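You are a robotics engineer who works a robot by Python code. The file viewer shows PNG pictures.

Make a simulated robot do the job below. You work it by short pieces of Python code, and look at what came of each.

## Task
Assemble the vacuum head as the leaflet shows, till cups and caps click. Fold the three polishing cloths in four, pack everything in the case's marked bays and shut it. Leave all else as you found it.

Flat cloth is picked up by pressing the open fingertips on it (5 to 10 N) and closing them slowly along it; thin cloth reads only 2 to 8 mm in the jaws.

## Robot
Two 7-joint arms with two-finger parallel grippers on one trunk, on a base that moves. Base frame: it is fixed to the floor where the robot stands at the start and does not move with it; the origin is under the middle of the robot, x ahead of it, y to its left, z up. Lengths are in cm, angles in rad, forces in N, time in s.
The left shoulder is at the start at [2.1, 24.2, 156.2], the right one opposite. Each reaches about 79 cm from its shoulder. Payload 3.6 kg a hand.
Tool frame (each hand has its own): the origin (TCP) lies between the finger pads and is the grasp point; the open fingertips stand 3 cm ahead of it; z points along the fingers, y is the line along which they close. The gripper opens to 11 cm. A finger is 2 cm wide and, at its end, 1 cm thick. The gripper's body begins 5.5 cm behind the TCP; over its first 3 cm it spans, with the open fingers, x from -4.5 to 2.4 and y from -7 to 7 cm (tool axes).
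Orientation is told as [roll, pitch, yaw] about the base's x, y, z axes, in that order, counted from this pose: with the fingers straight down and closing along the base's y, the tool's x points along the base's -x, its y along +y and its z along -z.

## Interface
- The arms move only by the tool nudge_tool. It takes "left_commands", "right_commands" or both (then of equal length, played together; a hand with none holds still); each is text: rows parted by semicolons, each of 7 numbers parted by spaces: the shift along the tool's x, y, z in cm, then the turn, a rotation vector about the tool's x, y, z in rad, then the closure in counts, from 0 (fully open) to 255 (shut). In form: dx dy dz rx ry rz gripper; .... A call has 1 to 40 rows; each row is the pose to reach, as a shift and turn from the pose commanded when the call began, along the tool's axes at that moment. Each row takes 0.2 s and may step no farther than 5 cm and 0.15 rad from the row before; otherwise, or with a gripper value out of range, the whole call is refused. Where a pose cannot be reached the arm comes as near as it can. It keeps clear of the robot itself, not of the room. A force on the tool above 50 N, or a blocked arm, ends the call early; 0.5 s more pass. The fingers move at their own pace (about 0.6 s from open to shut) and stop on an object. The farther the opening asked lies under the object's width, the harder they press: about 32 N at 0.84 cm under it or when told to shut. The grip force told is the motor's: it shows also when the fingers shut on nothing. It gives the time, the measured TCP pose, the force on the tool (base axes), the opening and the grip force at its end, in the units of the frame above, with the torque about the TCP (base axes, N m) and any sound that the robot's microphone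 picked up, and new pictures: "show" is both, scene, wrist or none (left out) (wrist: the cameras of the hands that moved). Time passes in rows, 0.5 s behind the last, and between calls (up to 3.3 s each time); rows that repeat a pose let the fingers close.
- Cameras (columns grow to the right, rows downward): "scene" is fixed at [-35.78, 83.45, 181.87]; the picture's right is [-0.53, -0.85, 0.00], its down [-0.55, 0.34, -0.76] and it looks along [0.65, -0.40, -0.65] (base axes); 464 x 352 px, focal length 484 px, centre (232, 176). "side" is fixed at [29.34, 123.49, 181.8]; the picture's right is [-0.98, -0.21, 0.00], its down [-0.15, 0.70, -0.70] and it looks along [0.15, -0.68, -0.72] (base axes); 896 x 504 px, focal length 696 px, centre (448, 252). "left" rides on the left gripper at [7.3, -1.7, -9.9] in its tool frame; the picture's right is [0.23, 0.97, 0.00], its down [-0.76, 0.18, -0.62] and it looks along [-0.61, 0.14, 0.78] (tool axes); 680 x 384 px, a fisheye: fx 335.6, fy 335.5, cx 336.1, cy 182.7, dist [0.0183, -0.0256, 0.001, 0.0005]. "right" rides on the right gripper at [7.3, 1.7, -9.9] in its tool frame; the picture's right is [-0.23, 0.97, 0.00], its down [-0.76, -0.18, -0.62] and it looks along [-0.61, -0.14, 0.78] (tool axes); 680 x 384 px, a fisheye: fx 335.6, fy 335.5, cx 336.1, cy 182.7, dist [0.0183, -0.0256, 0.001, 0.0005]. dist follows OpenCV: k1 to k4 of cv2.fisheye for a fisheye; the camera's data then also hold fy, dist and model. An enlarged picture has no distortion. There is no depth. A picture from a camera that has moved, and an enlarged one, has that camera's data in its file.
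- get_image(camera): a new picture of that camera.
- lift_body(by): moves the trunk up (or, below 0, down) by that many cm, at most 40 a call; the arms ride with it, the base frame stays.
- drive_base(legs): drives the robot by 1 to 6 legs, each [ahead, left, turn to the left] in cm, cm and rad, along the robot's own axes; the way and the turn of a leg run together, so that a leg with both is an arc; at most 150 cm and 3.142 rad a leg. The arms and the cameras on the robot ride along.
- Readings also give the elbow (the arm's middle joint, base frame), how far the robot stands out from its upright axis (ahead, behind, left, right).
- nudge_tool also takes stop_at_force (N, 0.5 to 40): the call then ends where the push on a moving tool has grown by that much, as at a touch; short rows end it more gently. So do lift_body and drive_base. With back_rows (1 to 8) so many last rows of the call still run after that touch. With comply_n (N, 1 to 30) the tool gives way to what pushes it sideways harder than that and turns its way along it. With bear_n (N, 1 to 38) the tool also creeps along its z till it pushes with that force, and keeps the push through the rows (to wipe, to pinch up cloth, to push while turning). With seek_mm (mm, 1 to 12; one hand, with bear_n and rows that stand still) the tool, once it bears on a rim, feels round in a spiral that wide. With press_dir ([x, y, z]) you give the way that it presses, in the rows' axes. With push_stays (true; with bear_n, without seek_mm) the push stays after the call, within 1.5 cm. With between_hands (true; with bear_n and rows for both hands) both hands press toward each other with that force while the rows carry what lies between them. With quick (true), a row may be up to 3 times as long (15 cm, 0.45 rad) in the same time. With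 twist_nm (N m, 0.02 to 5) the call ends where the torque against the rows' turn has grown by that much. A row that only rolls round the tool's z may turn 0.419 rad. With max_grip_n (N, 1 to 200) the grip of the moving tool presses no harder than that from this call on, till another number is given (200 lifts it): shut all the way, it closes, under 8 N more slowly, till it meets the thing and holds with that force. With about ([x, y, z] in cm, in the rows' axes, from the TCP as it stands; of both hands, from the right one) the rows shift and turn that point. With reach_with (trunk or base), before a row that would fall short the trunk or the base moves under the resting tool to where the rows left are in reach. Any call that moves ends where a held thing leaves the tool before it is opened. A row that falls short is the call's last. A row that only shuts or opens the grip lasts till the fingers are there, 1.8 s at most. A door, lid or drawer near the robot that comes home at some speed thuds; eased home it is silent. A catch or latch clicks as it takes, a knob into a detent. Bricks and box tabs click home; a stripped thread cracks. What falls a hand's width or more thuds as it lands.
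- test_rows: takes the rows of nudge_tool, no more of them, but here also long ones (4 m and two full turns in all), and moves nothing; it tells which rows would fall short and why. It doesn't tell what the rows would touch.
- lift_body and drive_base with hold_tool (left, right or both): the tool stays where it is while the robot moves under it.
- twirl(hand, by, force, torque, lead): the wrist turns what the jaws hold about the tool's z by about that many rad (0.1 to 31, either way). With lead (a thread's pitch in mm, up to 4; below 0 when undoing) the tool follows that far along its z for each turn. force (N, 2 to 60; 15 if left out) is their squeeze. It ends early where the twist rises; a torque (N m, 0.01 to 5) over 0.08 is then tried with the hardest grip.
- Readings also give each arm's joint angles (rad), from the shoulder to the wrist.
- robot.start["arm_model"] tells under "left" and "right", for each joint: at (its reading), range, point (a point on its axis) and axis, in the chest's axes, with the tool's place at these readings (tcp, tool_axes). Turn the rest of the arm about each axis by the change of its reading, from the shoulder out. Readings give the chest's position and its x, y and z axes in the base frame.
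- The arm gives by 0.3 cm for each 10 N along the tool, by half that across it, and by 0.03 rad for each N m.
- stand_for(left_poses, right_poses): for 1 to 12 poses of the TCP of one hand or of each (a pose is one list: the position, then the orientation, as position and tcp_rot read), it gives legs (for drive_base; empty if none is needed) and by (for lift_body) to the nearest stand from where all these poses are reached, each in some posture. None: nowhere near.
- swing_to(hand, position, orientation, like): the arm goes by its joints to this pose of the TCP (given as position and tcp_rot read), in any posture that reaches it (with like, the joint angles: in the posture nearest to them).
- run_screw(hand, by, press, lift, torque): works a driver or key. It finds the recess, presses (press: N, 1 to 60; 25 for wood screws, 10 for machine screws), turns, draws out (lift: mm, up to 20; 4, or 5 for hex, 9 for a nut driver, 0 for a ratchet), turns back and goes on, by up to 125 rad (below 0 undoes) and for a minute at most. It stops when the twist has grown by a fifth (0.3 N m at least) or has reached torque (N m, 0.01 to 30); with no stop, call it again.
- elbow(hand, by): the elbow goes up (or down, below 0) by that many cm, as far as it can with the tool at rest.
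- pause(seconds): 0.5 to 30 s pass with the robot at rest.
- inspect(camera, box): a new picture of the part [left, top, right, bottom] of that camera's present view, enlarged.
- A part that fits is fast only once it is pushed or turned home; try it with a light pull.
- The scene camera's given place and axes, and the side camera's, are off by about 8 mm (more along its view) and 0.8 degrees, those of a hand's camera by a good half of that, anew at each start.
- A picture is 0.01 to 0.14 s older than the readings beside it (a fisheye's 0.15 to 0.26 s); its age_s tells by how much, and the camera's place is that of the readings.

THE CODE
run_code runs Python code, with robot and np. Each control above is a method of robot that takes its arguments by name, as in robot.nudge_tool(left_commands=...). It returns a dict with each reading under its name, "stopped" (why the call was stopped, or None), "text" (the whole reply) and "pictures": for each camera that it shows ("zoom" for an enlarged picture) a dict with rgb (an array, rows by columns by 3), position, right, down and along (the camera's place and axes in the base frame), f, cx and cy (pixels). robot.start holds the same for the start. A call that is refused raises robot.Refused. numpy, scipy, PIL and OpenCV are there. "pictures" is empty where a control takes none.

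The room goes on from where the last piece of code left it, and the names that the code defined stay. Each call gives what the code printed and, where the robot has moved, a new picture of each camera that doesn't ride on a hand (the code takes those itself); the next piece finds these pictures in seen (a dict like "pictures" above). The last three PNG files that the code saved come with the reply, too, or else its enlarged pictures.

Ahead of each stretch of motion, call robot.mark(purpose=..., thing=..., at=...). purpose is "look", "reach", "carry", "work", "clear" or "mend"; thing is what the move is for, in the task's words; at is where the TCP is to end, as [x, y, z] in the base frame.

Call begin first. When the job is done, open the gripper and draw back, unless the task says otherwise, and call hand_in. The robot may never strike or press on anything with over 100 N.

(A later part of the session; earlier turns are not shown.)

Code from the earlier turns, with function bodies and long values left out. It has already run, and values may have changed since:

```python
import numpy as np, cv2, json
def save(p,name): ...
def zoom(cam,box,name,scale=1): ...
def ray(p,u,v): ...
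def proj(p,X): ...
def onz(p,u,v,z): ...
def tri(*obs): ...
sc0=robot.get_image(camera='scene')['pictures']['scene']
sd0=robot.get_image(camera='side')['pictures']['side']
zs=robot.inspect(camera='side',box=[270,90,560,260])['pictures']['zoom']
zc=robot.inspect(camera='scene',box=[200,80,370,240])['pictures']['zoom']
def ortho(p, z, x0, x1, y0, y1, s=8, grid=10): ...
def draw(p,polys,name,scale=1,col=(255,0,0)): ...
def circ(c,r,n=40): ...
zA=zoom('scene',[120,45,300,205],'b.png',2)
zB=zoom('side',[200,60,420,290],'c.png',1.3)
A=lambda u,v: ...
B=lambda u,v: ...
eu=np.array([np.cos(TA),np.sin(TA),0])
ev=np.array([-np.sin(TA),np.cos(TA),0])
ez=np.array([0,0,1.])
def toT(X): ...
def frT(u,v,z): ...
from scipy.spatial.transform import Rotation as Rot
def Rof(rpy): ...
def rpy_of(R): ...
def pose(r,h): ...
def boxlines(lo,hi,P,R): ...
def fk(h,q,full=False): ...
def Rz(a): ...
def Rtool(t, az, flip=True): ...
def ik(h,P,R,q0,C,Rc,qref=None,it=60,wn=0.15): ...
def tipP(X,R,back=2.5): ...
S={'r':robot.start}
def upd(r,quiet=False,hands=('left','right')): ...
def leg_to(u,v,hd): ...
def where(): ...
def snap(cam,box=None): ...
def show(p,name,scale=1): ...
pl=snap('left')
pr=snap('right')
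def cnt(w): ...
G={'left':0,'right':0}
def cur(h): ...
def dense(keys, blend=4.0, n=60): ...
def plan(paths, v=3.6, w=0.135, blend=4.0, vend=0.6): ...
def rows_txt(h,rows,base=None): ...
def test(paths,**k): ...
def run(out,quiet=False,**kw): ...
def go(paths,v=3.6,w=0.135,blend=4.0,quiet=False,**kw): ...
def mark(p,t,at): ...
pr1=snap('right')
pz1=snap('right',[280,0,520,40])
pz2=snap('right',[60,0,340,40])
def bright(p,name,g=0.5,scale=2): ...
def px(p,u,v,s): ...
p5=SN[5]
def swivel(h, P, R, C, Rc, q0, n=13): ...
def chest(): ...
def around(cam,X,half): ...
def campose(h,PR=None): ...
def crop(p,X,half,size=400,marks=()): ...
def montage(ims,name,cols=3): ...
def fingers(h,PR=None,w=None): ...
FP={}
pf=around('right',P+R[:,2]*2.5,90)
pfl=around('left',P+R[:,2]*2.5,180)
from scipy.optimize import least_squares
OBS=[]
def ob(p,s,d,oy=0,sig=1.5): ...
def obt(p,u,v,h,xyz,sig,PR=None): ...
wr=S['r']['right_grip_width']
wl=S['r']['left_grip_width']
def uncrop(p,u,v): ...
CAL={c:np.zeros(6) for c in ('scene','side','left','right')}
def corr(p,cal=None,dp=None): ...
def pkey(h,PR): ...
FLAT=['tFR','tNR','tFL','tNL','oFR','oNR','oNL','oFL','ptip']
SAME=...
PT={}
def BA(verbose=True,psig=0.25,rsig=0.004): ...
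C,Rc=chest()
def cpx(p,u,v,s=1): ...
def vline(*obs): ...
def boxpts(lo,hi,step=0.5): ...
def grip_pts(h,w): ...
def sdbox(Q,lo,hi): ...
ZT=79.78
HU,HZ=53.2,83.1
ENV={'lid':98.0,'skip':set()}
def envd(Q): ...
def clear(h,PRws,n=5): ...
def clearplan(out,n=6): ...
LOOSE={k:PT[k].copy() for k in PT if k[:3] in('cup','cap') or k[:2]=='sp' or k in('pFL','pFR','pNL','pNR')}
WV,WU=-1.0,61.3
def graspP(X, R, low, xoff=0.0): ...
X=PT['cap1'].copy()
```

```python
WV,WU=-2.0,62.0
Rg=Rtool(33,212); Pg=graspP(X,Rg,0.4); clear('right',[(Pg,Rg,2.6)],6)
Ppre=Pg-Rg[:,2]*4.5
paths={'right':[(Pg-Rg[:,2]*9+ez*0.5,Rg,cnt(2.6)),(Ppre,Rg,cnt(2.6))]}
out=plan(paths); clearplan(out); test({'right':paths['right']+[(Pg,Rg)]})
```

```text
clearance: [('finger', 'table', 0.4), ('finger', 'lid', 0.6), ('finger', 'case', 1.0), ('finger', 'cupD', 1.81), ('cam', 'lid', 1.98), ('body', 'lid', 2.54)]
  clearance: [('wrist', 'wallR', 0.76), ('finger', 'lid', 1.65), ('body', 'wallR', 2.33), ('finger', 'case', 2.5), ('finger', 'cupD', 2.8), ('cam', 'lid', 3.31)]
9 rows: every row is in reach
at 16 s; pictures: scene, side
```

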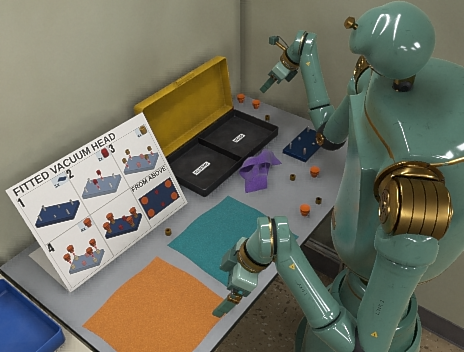

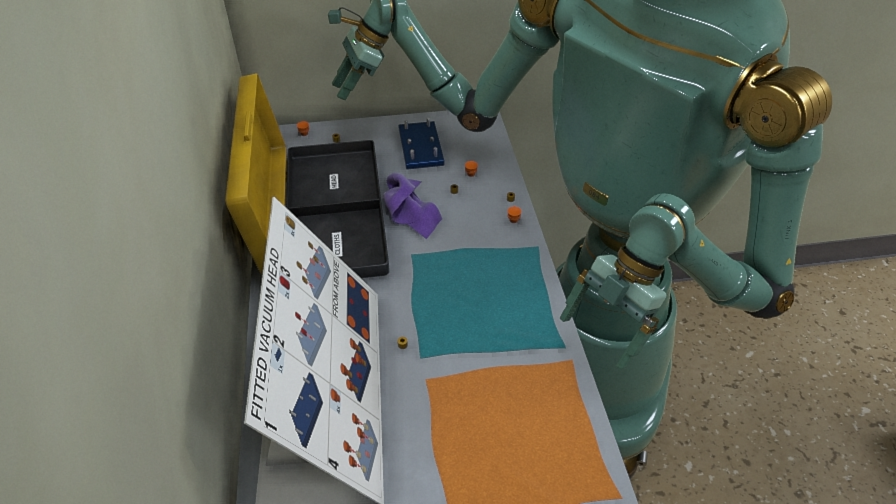

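```python
Rg=Rtool(33,207); Pg=graspP(X,Rg,0.4); clear('right',[(Pg,Rg,2.6)],6)
Ppre=Pg-2.5*eu-0.5*ev+3.3*ez
paths={'right':[(Pg-8*eu-0.3*ev+8*ez,Rtool(34,200),cnt(2.6)),(Ppre,Rg,cnt(2.6))]}
out=plan(paths); clearplan(out)
mark('reach','red cap',Pg)
run(out)
def circ3(c,r,n=48): return circ(c,r,n)
def fitcircle(p,X0,r0,rng=0.35,fixr=False,mask=None):
    # horizontal circle at the height of X0; returns centre, radius, score
    img=cv2.GaussianBlur(p['rgb'].astype(np.float32),(0,0),1.2); img=np.log(img+12)
    t=np.linspace(0,2*np.pi,90,endpoint=False); cs=np.stack([np.cos(t),np.sin(t),0*t],1)
    sc=np.linalg.norm(proj(p,X0+cs[0]*r0)-proj(p,X0))/r0; dl=1.6/sc
    def samp(Q):
        uv=proj(p,Q).astype(np.float32); return cv2.remap(img,uv[...,0],uv[...,1],cv2.INTER_LINEAR,borderMode=cv2.BORDER_REPLICATE)
    def score(c,r):
        c=np.atleast_2d(c); r=np.atleast_1d(r)[:,None,None]
        g=np.linalg.norm(samp(c[:,None,:]+cs[None]*(r+dl))-samp(c[:,None,:]+cs[None]*(r-dl)),axis=-1)
        return np.sqrt(np.minimum(g,0.35)).mean(1)
    c=np.array(X0,float); r=r0; st_=max(dl*0.8,rng/14)
    for it,(R_,RR) in enumerate([(rng,0.12*r0),(st_*1.5,st_*1.2),(st_*0.5,st_*0.4),(st_*0.15,st_*0.15)]):
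        n=int(np.ceil(R_/st_)) if it==0 else 4
        gx,gy,gr=np.meshgrid(np.linspace(-R_,R_,2*n+1),np.linspace(-R_,R_,2*n+1),[0] if fixr else np.linspace(-RR,RR,9 if it==0 else 7))
        cc=c+np.stack([gx.ravel(),gy.ravel(),0*gx.ravel()],1); rr=r+gr.ravel(); s=score(cc,rr); i=s.argmax(); c,r=cc[i],rr[i]
    return c,r,float(s[i])
pa=around('right',PT['cap1']-0.8*ez+0.5*eu*0,70); qa=corr(pa)
c,r,s=fitcircle(qa,PT['cap1'],0.65,0.7); print(toT(c),r,s)
draw(qa,[circ(c,r),circ([c[0],c[1],ZT],r)]+fingers('right'),'a.png',1.4,(0,255,255))
show(snap('right'),'b.png',1.5)
```

```text
clearance: [('finger', 'table', 0.4), ('finger', 'lid', 0.44), ('finger', 'case', 0.88), ('finger', 'cupD', 1.96), ('cam', 'lid', 2.11), ('body', 'lid', 2.26)]
  clearance: [('finger', 'lid', 0.89), ('finger', 'case', 1.51), ('cam', 'lid', 2.71), ('wrist', 'wallR', 3.27), ('finger', 'cupD', 3.48), ('finger', 'table', 3.7)]
t 17.6 stopped: None
  right T [51.88 10.84 86.43] rot [-0.    0.57 -2.3 ] F [-0.1, -0.2, -0.4] w 2.62 gf 0.1 elbow [ 21.5   25.95 101.79] q [ 0.85  0.39  1.31  1.13  2.5   1.82 -1.84]
  >> right joints allow a turn about the tool's z of: [5.236, -1.396]
[55.98 11.7  81.41] 0.7721666666666668 0.5916079878807068
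at 18 s; pictures: scene, side, a.png, b.png
```

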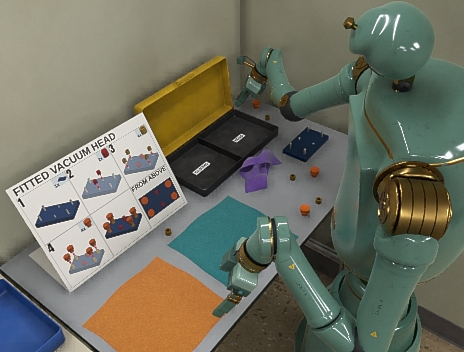

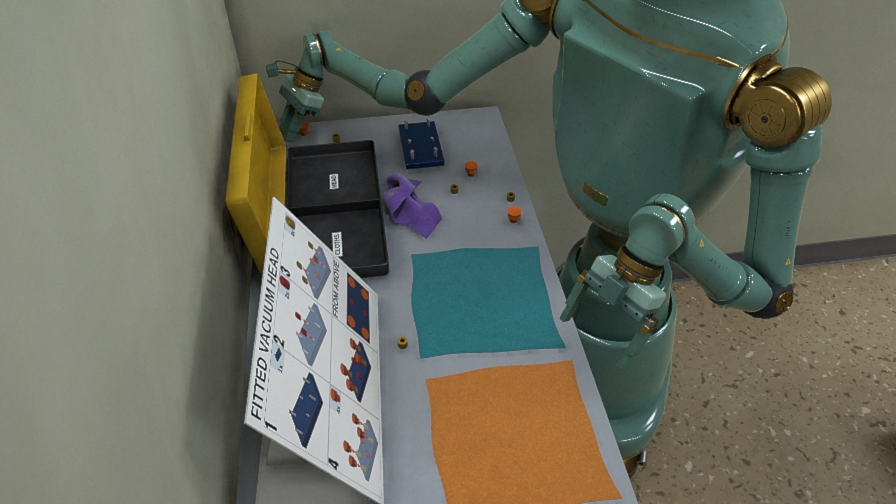

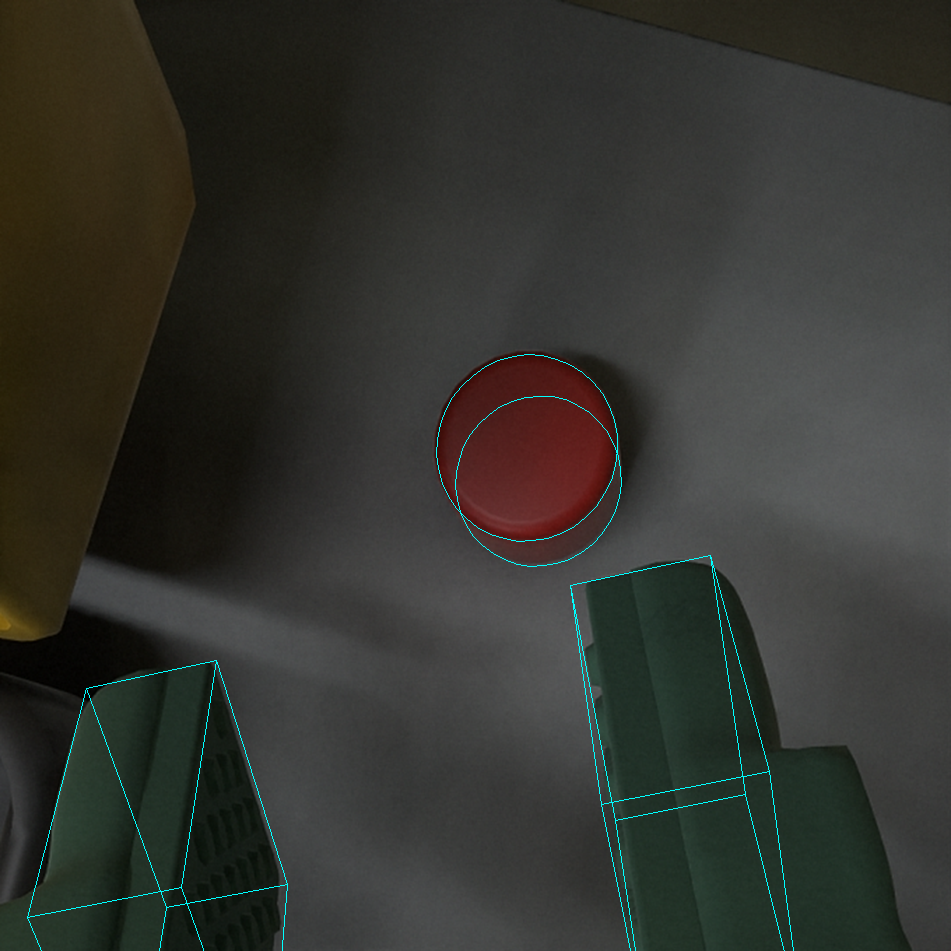

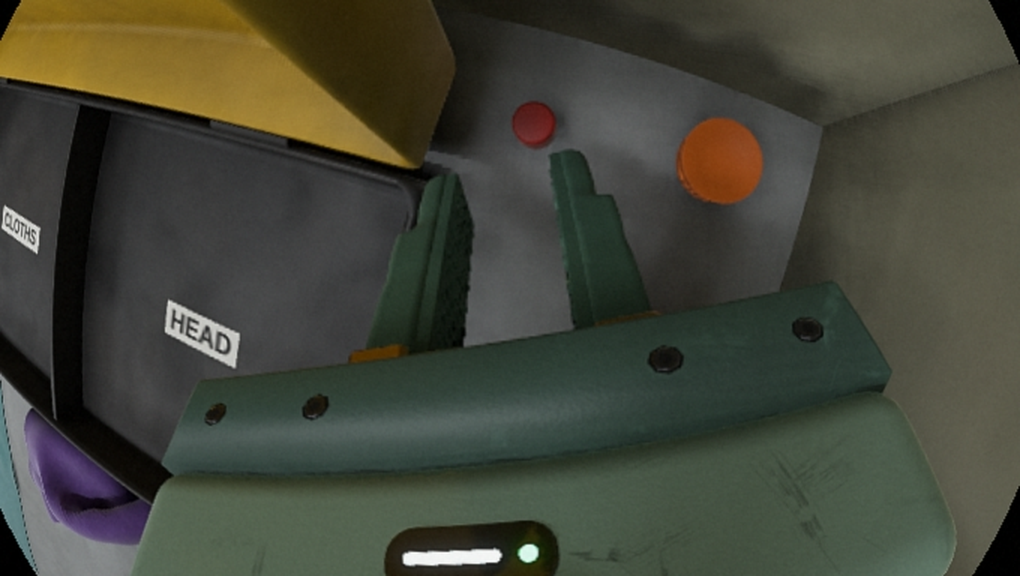

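```python
pa2=around('right',PT['cupD'],70); qa2=corr(pa2)
cD,rD,s=fitcircle(qa2,PT['cupD'],1.4,0.7); print('cupD',toT(cD),rD,s)
OBS.append((pa,*proj(qa,c),'cap1',2)); OBS.append((pa2,*proj(qa2,cD),'cupD',2))
X=np.array([c[0],c[1],ZT]); Pg=graspP(X,Rg,0.4)
go({'right':[(Pg,Rg,cnt(2.6))]},v=2.0,stop_at_force=5)
pb=around('right',c,60); qb=corr(pb); c2,r2,s=fitcircle(qb,c,r,0.4); print(toT(c2),r2,s)
P,R=cur('right'); print('cap top in tool',R.T@(c2-P))
draw(qb,[circ(c2,r2)]+fingers('right'),'a.png',1.2,(0,255,255))
```

```text
cupD [56.51  5.03 82.39] 1.4815 0.5682721734046936
t 19.7 stopped: None
  right T [54.66 10.94 83.23] rot [-0.    0.58 -2.3 ] F [-0.4, -0.1, -0.1] w 2.62 gf 0.1 elbow [ 23.31  24.28 104.4 ] q [ 0.95  0.47  1.44  0.83  2.49  1.54 -1.79]
  >> right joints allow a turn about the tool's z of: [5.061, -1.396]
[56.04 11.68 81.41] 0.768357142857143 0.5916079878807068
cap top in tool [ 0.32 -0.03  2.38]
at 20 s; pictures: scene, side, a.png
```

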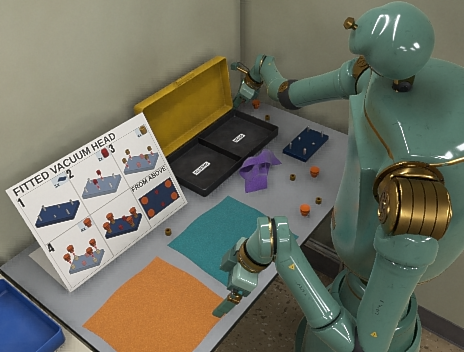

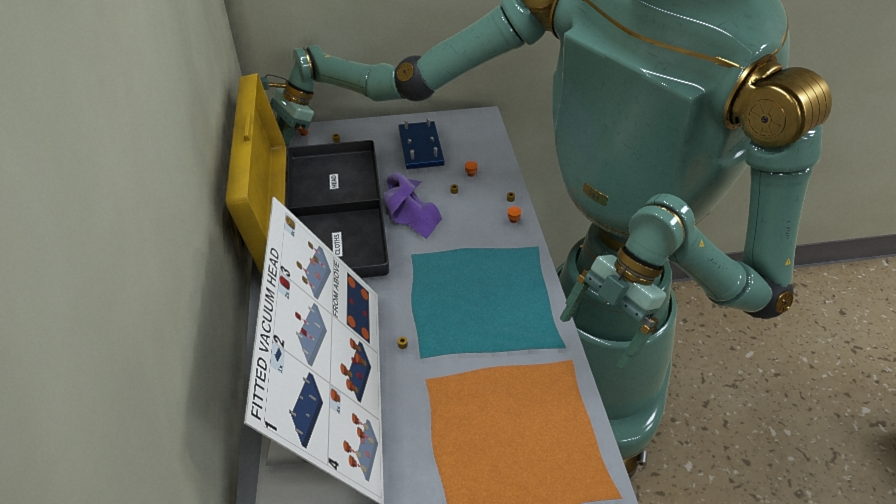

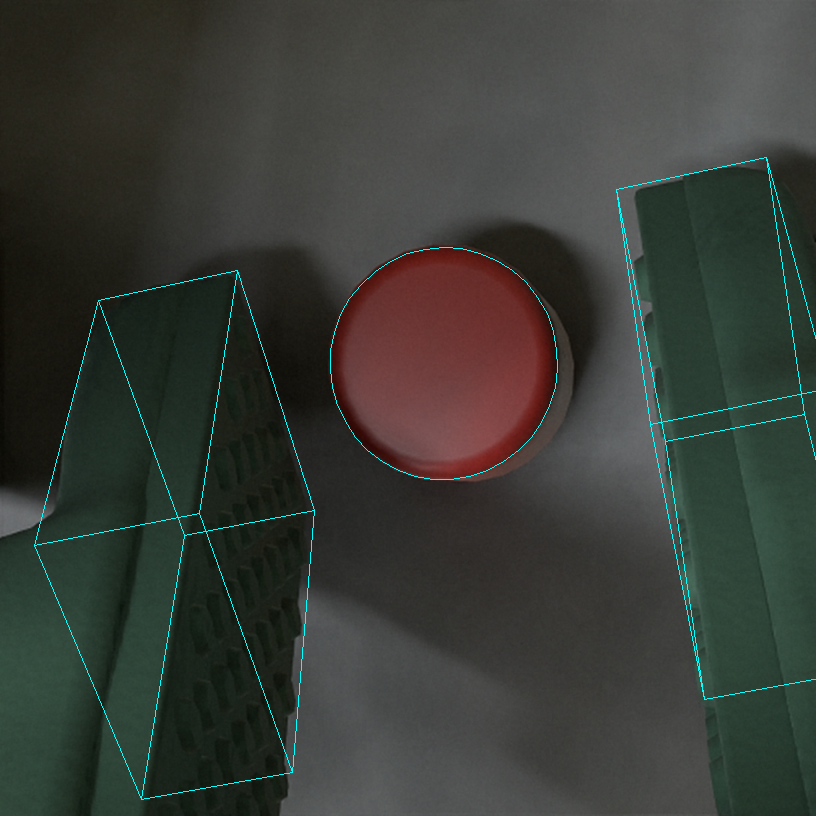

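```python
OBS.append((pb,*proj(qb,c2),'cap1',2))
P,R=cur('right'); fw=R[:,2].copy(); fw[2]=0; fw/=np.linalg.norm(fw)
rows=[(P+fw*0.35*min(1,k/2)-ez*0.2*k,R,G['right']) for k in range(1,7)]
r=run({'right':rows},stop_at_force=2.5)
def lowest(h,PR=None):
    P,R=cur(h) if PR is None else PR; w=S['r'][h+'_grip_width']
    return min((P+R@np.array([x,y,3]))[2] for x in(-1,1) for y in(-w/2-.6,-w/2,w/2,w/2+.6))
print('lowest corner',lowest('right'))
```

```text
t 21.1 stopped: stopped in row 5 (right hand): the force on the tool changed by as much as was asked; the commanded pose now lies on the row's line, as far along as the tool got
  right T [54.93 11.14 82.86] rot [-0.    0.58 -2.3 ] F [-1.0, -0.5, 1.5] w 2.62 gf 0.0 elbow [ 23.44  24.01 104.49] q [ 0.95  0.48  1.44  0.79  2.5   1.51 -1.77]
  >> right joints allow a turn about the tool's z of: [5.061, -1.396]
  >> stopped in row 5 (right hand): the force on the tool changed by as much as was asked; the commanded pose now lies on the row's line, as far along as the tool got
lowest corner 79.79858967815784
at 21 s; pictures: scene, side
```

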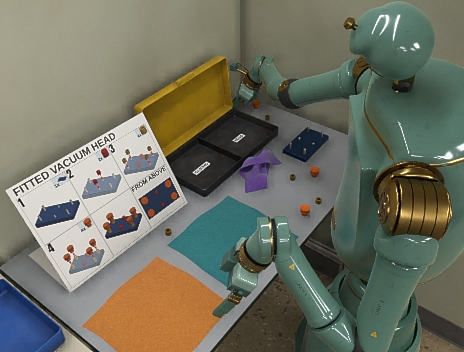

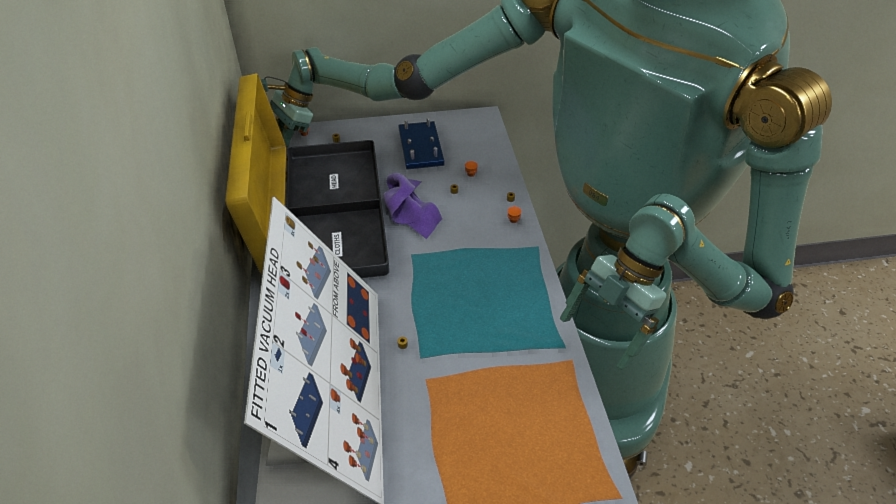

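```python
P,R=cur('right')
r=run({'right':[(P+0.3*ez,R,G['right']),(P+0.3*ez,R,255)]})
def held(h,Xtop,r0,name='a.png',half=50,rng=0.4):
    p=around(h,Xtop,half); q=corr(p); c,r,s=fitcircle(q,Xtop,r0,rng); P,R=cur(h)
    print('held top',toT(c),'r',round(r,3),'score',round(s,2),'in tool',R.T@(c-P))
    if name: draw(q,[circ(c,r)],name,1.0,(0,255,255))
    return R.T@(c-P),R.T@ez
print('lowest',lowest('right'))
HT,HA=held('right',c2,0.77)
```

```text
t 22.9 stopped: None
  right T [54.93 11.06 83.17] rot [-0.    0.58 -2.29] F [-0.1, -0.1, -0.3] w 1.46 gf 32.2 elbow [ 23.43  24.03 104.6 ] q [ 0.95  0.48  1.43  0.8   2.49  1.52 -1.78]
  >> right joints allow a turn about the tool's z of: [5.061, -1.396]
lowest 80.10956060940697
held top [55.87 11.53 81.41] r 0.729 score 0.52 in tool [-0.08  0.02  2.04]
at 23 s; pictures: scene, side, a.png
```

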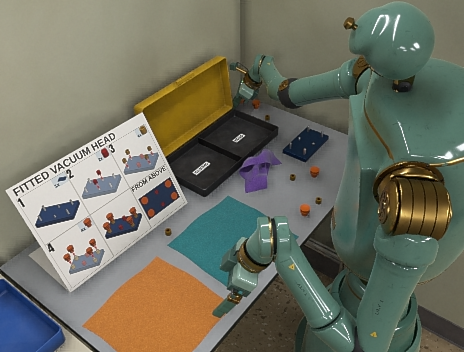

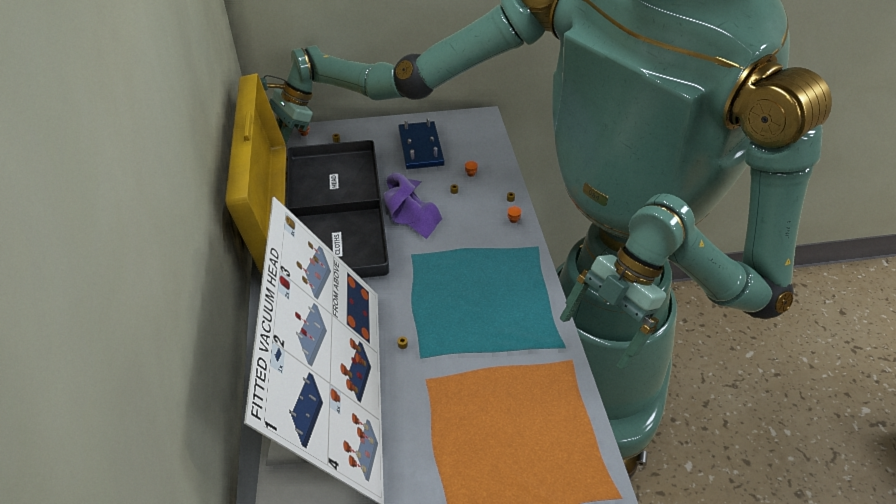

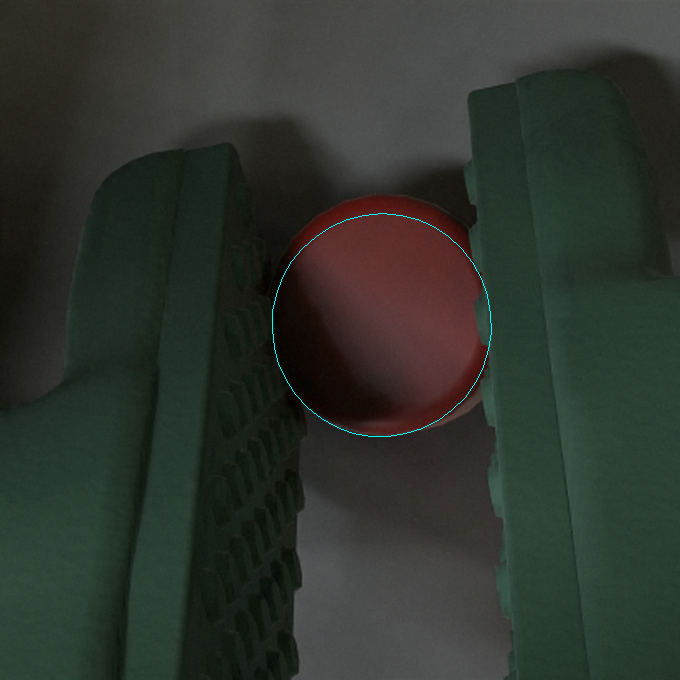

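```python
del LOOSE['cap1']
pinS={'sF':(PT['pFL']+PT['pFR'])/2-1.25*ez,'sN':(PT['pNL']+PT['pNR'])/2-1.25*ez}
CAPH=81.41-ZT
def tcp_for(Xtop,R,HT): return Xtop-R@HT
P,R=cur('right'); Ri=Rtool(33,190)
Xl=pinS['sF']-2.4*eu-0.3*ev; Xl[2]=83.6+CAPH
Pl=tcp_for(Xl,Ri,HT)
paths={'right':[(P+4*ez-3*eu-0.6*ev,R),(P+7*ez-14*eu+1.5*ev,Rtool(33,200)),(Pl+3*ez+2*eu,Ri),(Pl,Ri)]}
out=plan(paths); clearplan(out)
mark('carry','red cap',tcp_for(pinS['sF']+0.7*ez,Ri,HT))
run(out)
pp=snap('right'); show(pp,'a.png',1.5)
pc=around('right',pinS['sF']-1.2*eu,65); qc=corr(pc)
draw(qc,[[pinS['sF']],[PT['pFL']],[PT['pFR']]],'b.png',1.4,(0,255,255))
```

```text
clearance: [('finger', 'table', 1.87), ('finger', 'lid', 1.97), ('cam', 'lid', 2.63), ('finger', 'plate', 2.63), ('finger', 'case', 2.8), ('wrist', 'wallR', 3.13)]
t 26.0 stopped: None
  right T [20.98 15.02 86.93] rot [ 0.01  0.58 -2.59] F [-0.3, -0.1, -0.4] w 1.46 gf 32.2 elbow [ 6.31 40.59 94.29] q [ 0.6  -0.28  1.81  2.39  2.35  2.49 -2.37]
  >> right joints allow a turn about the tool's z of: [6.283, 0.0]
at 26 s; pictures: scene, side, a.png, b.png
```

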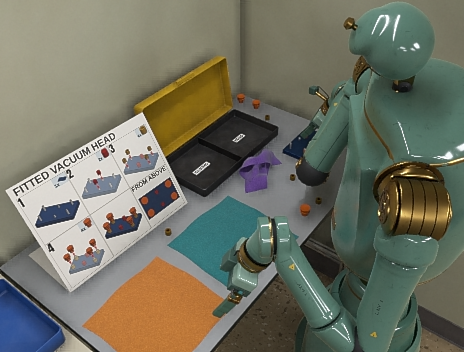

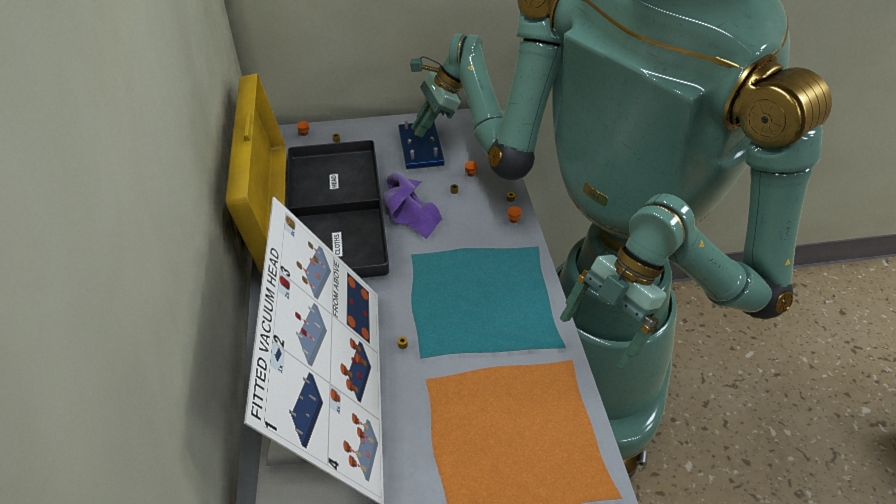

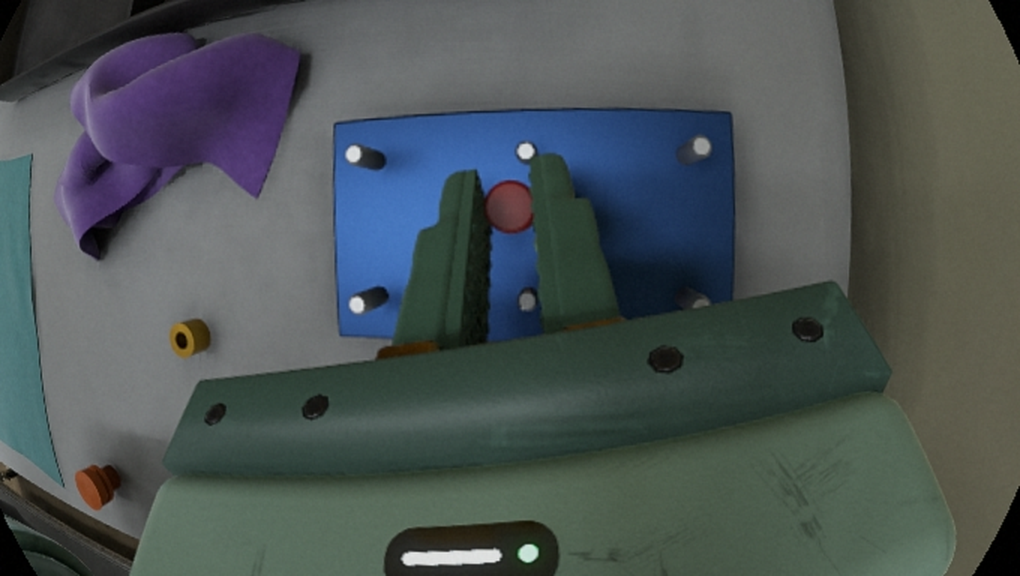

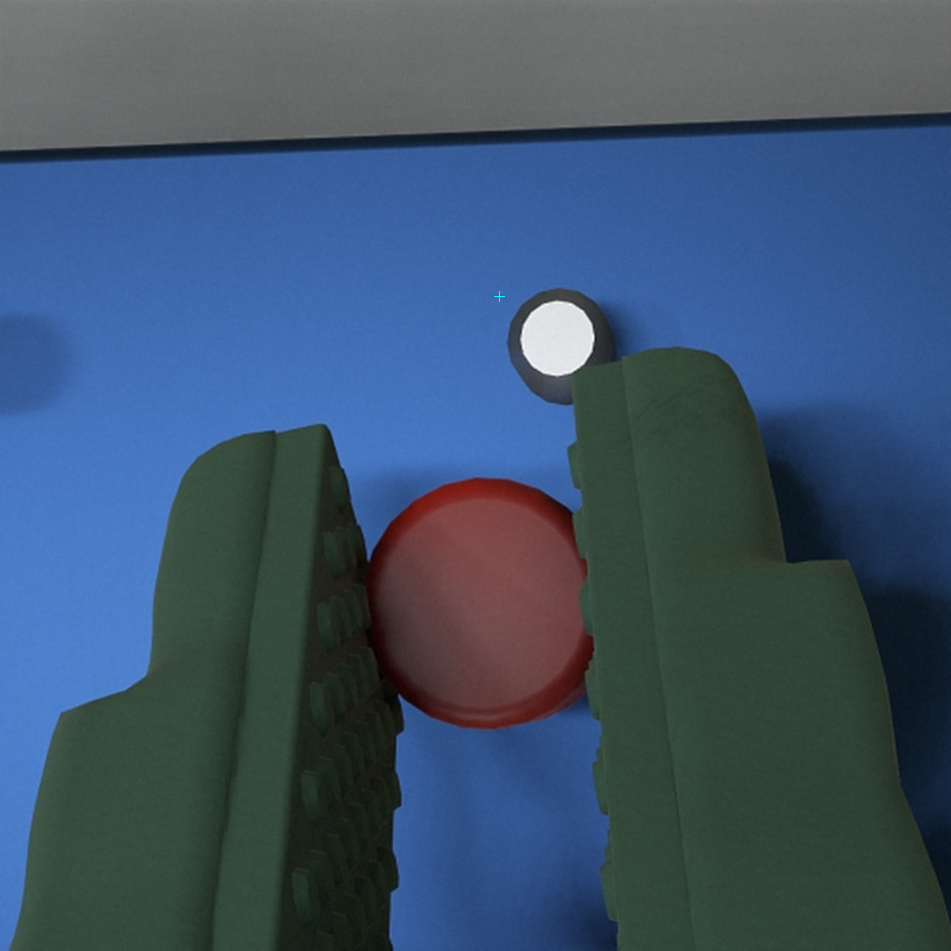

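```python
meas={}; ims=[]
guess={'pFL':(354,154),'pFR':(701,146),'pNL':(357,305),'sF':(526,151),'sN':(527,300)}
for k,(u,v) in guess.items():
    z_=83.55 if k[0]=='p' else 82.3
    X0=onz(*cpx(pp,u,v,1.5),z_); p=around('right',X0,45); q=corr(p); c,r,s=fitcircle(q,X0,0.28,0.2); meas[k]=(p,proj(q,c),c); print(k,toT(c),round(r,3),round(s,2))
    ims.append(crop(q,c,90,330,[circ(c,r)])[0])
P,R=cur('right'); Xt=P+R@HT
c,r,s=fitcircle(qc,Xt,0.77,0.3); print('cap',toT(c),r,s,R.T@(c-P)); ims.append(crop(qc,c,130,330,[circ(c,r)])[0])
montage(ims,'a.png')
psd=around('side',frT(21.7,15.3,82.5),42); show(psd,'b.png',1.5)
```

```text
pFL [24.15 20.78 83.55] 0.276 0.59
pFR [24.12  9.03 83.55] 0.275 0.59
pNL [18.85 20.81 83.55] 0.277 0.59
sF [24.1  14.89 82.3 ] 0.275 0.59
sN [18.86 14.93 82.3 ] 0.283 0.58
cap [22.03 15.2  85.17] 0.7295142857142857 0.5610594153404236 [-0.06  0.    2.06]
at 26 s; pictures: a.png, b.png
```

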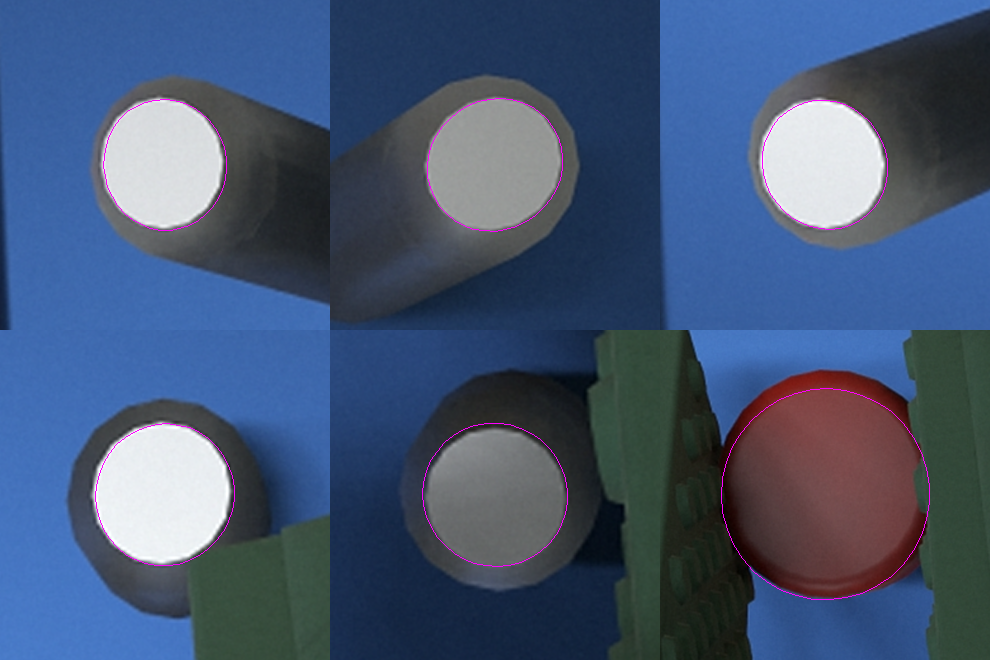

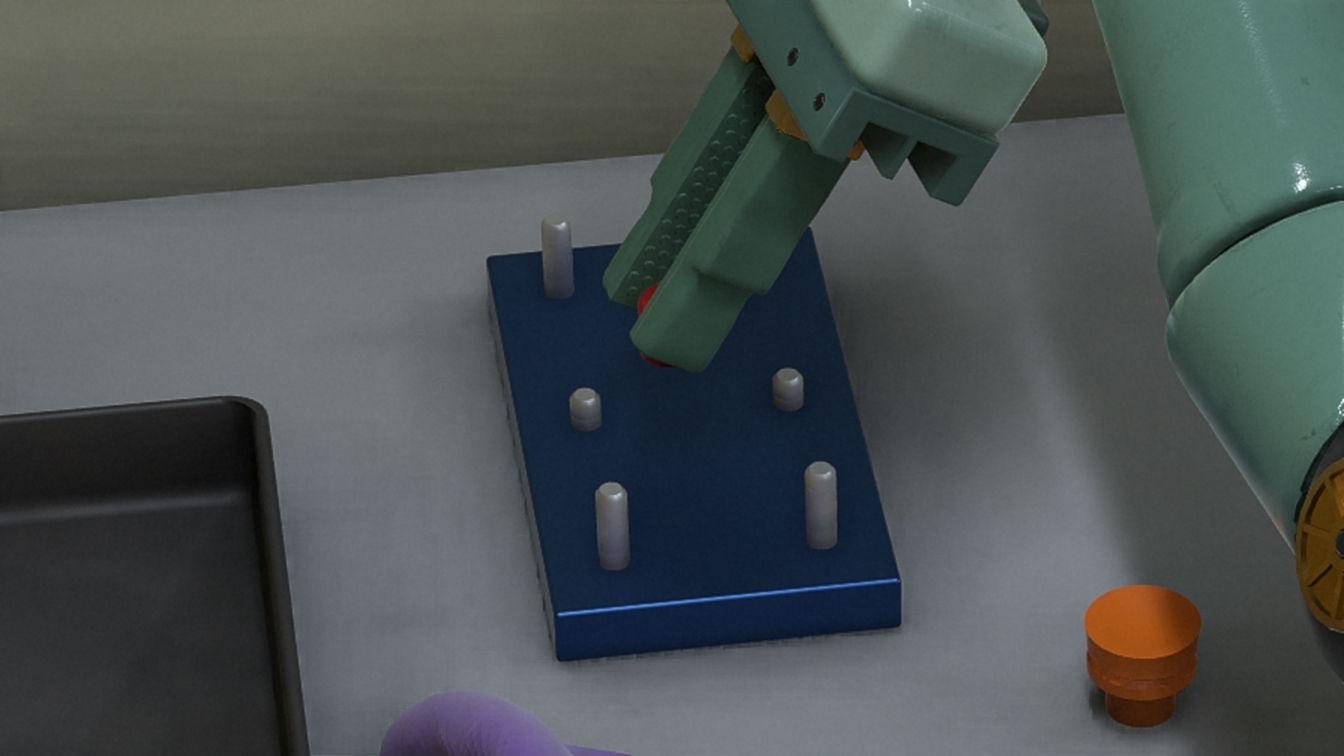

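```python
qs=corr(psd)
def height(q,uv0,uv1,z0,s):
    B0=onz(q,(uv0[0]+.5)/s-.5,(uv0[1]+.5)/s-.5,z0); hs=np.linspace(0,5,501)
    e=np.linalg.norm(proj(q,B0+hs[:,None]*ez)-(np.array(uv1)+.5)/s+.5,axis=1); return hs[e.argmin()],B0
hp,_=height(qs,(560,659),(558,612),ZT,1.5); print('plate',hp)
ZP=ZT+hp
print('tall',height(qs,(613.5,560),(611,489),ZP,1.5)[0],height(qs,(822,539),(820,468),ZP,1.5)[0],'short',height(qs,(586,421),(585,395),ZP,1.5)[0],height(qs,(788,401),(788,375),ZP,1.5)[0])
print('cup',height(qs,(1140,704),(1143,621),ZT,1.5)[0])
def chroma(p,kind):
    a=p['rgb'].astype(np.float32)+4; s=a.sum(2)
    f={'red':(a[...,0]-a[...,1])/s*3,'gold':(a[...,0]-a[...,2])/s*3}[kind]
    q=dict(p); q['rgb']=np.repeat(np.clip(100*np.exp(np.clip(f,-0.1,0.45)*0.8)-12,0,255)[...,None],3,2); return q
c,r,s=fitcircle(chroma(qc,'red'),Xt,0.775,0.3,fixr=True); print('cap',toT(c),r,s,R.T@(c-P))
draw(qc,[circ(c,r)],'a.png',1.2,(0,255,255))
```

```text
plate 1.53
tall 2.2800000000000002 2.2800000000000002 short 0.84 0.84
cup 2.69
cap [22.1  15.19 85.17] 0.775 0.42158958315849304 [-0.    0.02  2.1 ]
at 26 s; pictures: a.png
```

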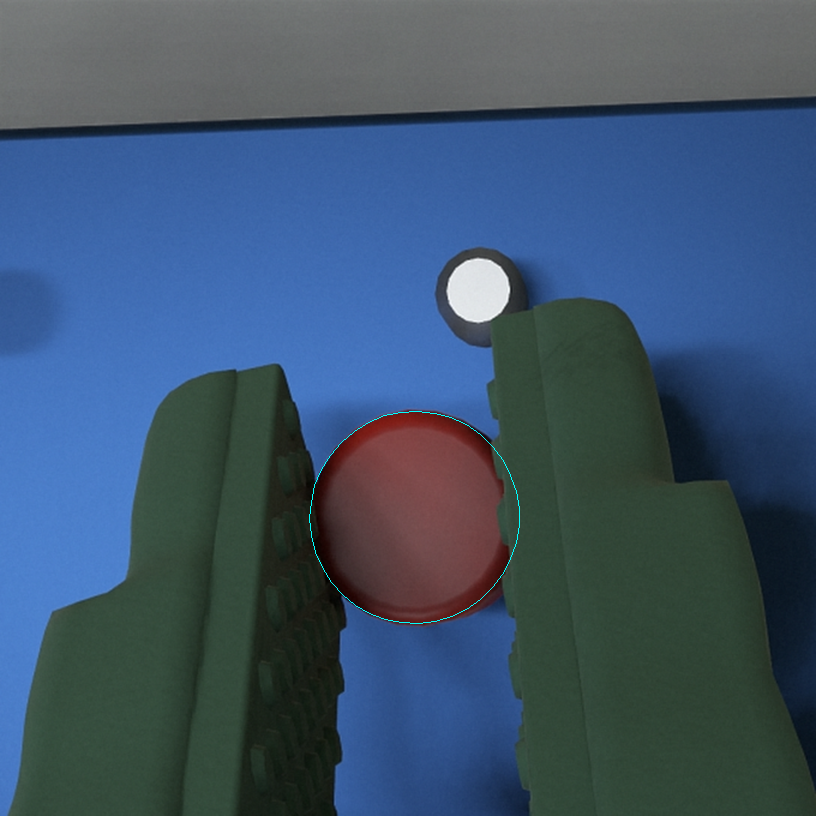

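```python
HT=R.T@(c-P)
PIN={k:onz(corr(p),*uv,83.59 if k[0]=='p' else 82.15) for k,(p,uv,_) in meas.items()}
PIN['pNR']=PIN['pFR']+PIN['pNL']-PIN['pFL']
for k in PIN: print(k,toT(PIN[k]))
PIN0={k:v.copy() for k,v in PIN.items()}
def pins_now(h,keys,name=None,r0=0.277,rng=0.35):
    out={}; ims=[]
    for k in keys:
        p=around(h,PIN[k],45); q=corr(p); c,r,s=fitcircle(q,PIN[k],r0,rng); print('  ',k,'shift',toT(c)-toT(PIN[k]),round(r,3),round(s,2))
        if s>0.55 and abs(r-r0)<0.02: out[k]=c
        ims.append(crop(q,c,90,300,[circ(c,r)])[0])
    if name: montage(ims,name,len(ims))
    return out
Xh=PIN['sF'].copy(); Xh[2]=82.55+CAPH
Ph=tcp_for(Xh,R,HT)
go({'right':[(Ph+0.5*ez,R),(Ph,R)]},v=1.5,blend=0.5)
P,R=cur('right'); print('cap - pin',toT(P+R@HT)-toT(PIN['sF']))
o=pins_now('right',['pFL','pFR','sN'],'a.png')
```

```text
pFL [24.14 20.76 83.59]
pFR [24.11  9.04 83.59]
pNL [18.86 20.8  83.59]
sF [24.12 14.9  82.15]
sN [18.84 14.95 82.15]
pNR [18.83  9.07 83.59]
t 27.1 stopped: None
  right T [23.02 14.73 85.97] rot [ 0.01  0.57 -2.59] F [-0.3, -0.1, -0.3] w 1.46 gf 32.5 elbow [ 8.41 40.82 95.3 ] q [ 0.67 -0.26  1.81  2.32  2.34  2.39 -2.35]
  >> right joints allow a turn about the tool's z of: [6.283, -0.175]
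cap - pin [ 0.02 -0.01  2.06]
   pFL shift [0.33 0.08 0.  ] 0.28 0.59
   pFR shift [ 0.32 -0.09  0.  ] 0.278 0.59
   sN shift [0.49 0.16 0.  ] 0.349 0.2
at 27 s; pictures: scene, side, a.png
```

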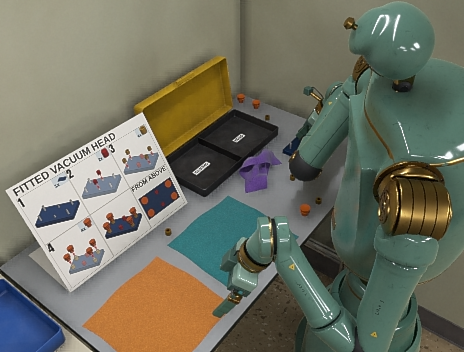

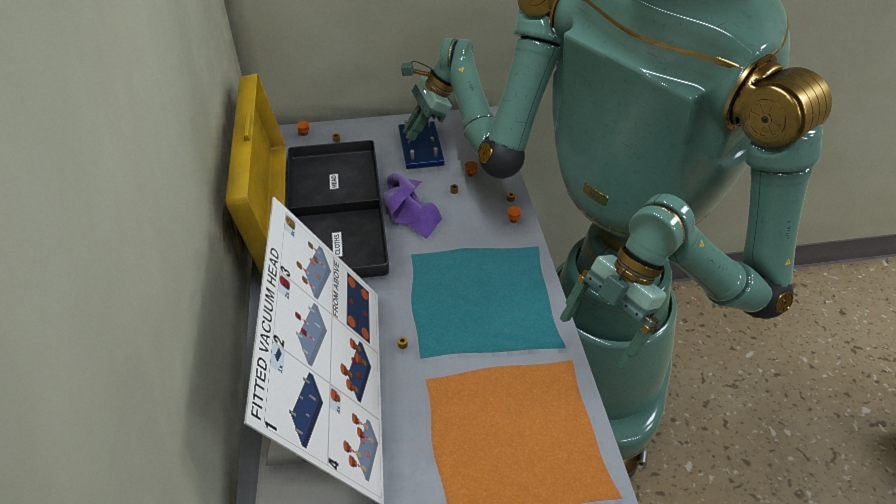

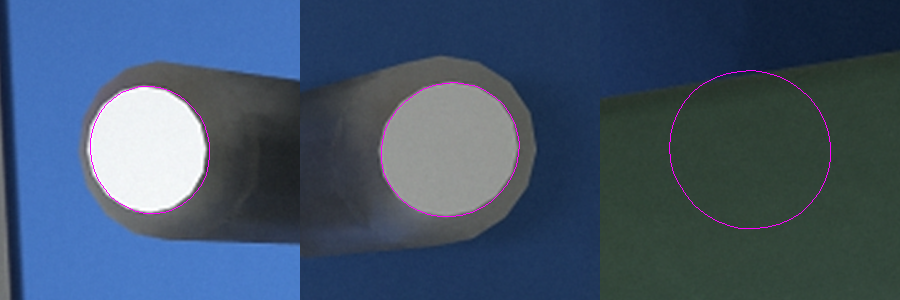

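```python
o=pins_now('right',['pFL','pFR'],None,rng=0.5)
r=robot.get_image(camera='right'); print(r['text']); print(r.keys())
p=r['pictures']['right']; print(p['position'],campose('right')['position'],p['along'],campose('right')['along'])
print(np.array(S['r']['right_tcp_rot']).tolist(),S['r']['chest position'],S['r']['chest axes'])
psd2=around('side',frT(21.7,15.3,82.5),42); qs=corr(psd2)
P,R=cur('right')
draw(qs,fingers('right')+[circ(P+R@HT,0.775),circ(P+R@HT-CAPH*ez,0.775),circ(PIN['sF'],0.277),circ(PIN['pFL'],0.277)],'a.png',1.5,(0,255,255))
```

```text
pFL shift [0.33 0.08 0.  ] 0.28 0.59
   pFR shift [ 0.32 -0.09  0.  ] 0.279 0.59
taken
dict_keys(['stopped', 'text', 'taken', 'pictures'])
[67.62 -7.89 98.25] [67.61 -7.93 98.24] [-0.14  0.07 -0.99] [-0.14  0.07 -0.99]
[0.007, 0.574, -2.59] [17.22, 9.82, 122.15] [[0.6059, 0.7867, -0.1183], [-0.7923, 0.6102, 0.0], [0.0722, 0.0938, 0.993]]
at 27 s; pictures: a.png
```

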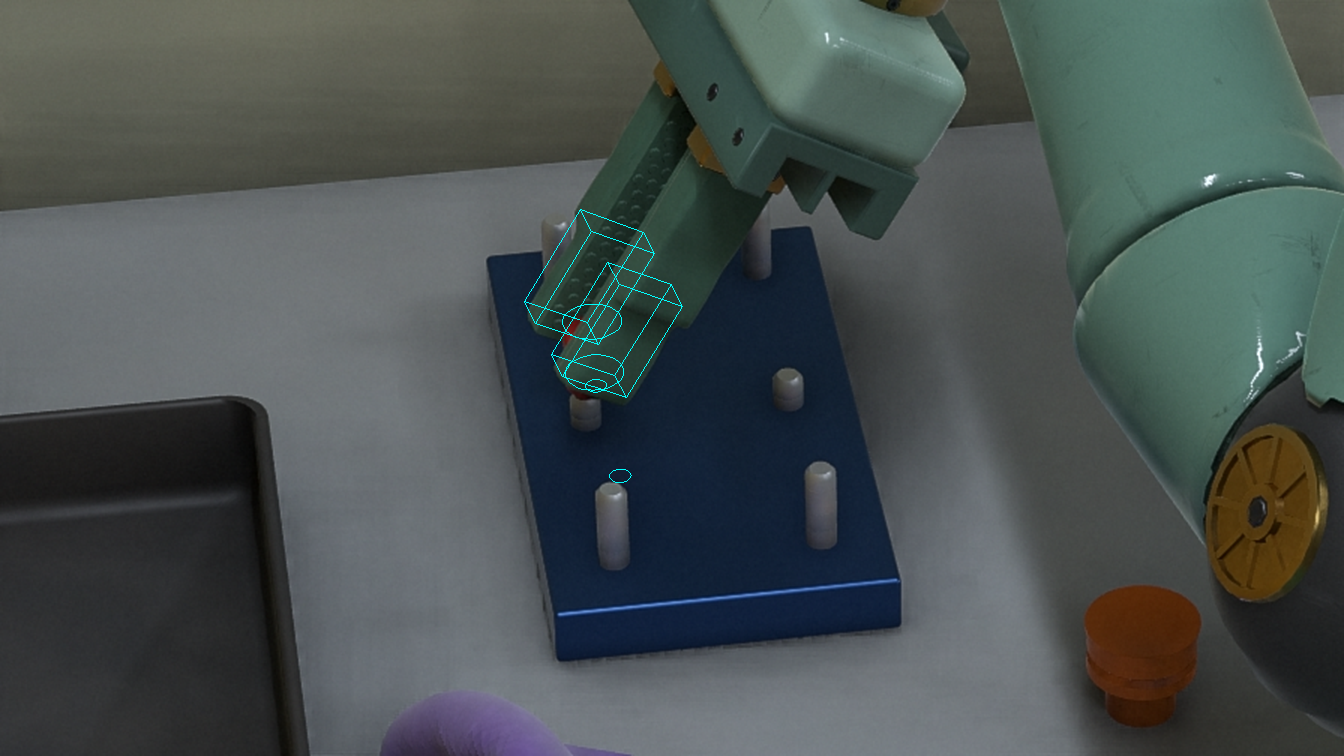

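```python
def plate_update(o):
    # similarity fit in the plane from the pins seen; returns shift of all pins
    ks=list(o); A_=np.array([PIN[k][:2] for k in ks]); B_=np.array([o[k][:2] for k in ks])
    a=A_-A_.mean(0); b=B_-B_.mean(0)
    if len(ks)>=2:
        zc_=(a[:,0]-1j*a[:,1])@(b[:,0]+1j*b[:,1])/np.sum(a*a)
    else: zc_=1+0j
    for k in PIN:
        d=PIN[k][:2]-A_.mean(0); w=zc_*(d[0]+1j*d[1]); PIN[k]=np.r_[B_.mean(0)+[w.real,w.imag],PIN[k][2]]
    print('   plate: scale %.4f turn %.2f deg'%(abs(zc_),np.degrees(np.angle(zc_))))
def err(h,k):
    P,R=cur(h); e=PIN[k]-(P+R@HT); e[2]=0; print('   pin - part (u,v)',np.array([e@eu,e@ev])); return e
def rel(h,d,n=1,g=None,quiet=True,**kw):
    P,R=cur(h); g=G[h] if g is None else g
    return run({h:[(P+np.array(d)*(i+1)/n,R,g) for i in range(n)]},quiet,**kw)
plate_update(o); e=err('right','sF')
rel('right',e-0.1*ez)
o=pins_now('right',['pFL','pFR'],None); plate_update(o); e=err('right','sF')
```

```text
plate: scale 1.0149 turn -0.05 deg
   pin - part (u,v) [0.3 0. ]
   pFL shift [0.16 0.1  0.  ] 0.282 0.59
   pFR shift [0.17 0.04 0.  ] 0.279 0.59
   plate: scale 1.0054 turn 0.05 deg
   pin - part (u,v) [0.17 0.02]
at 28 s; pictures: scene, side, 106_zoom.png, 107_zoom.png
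```

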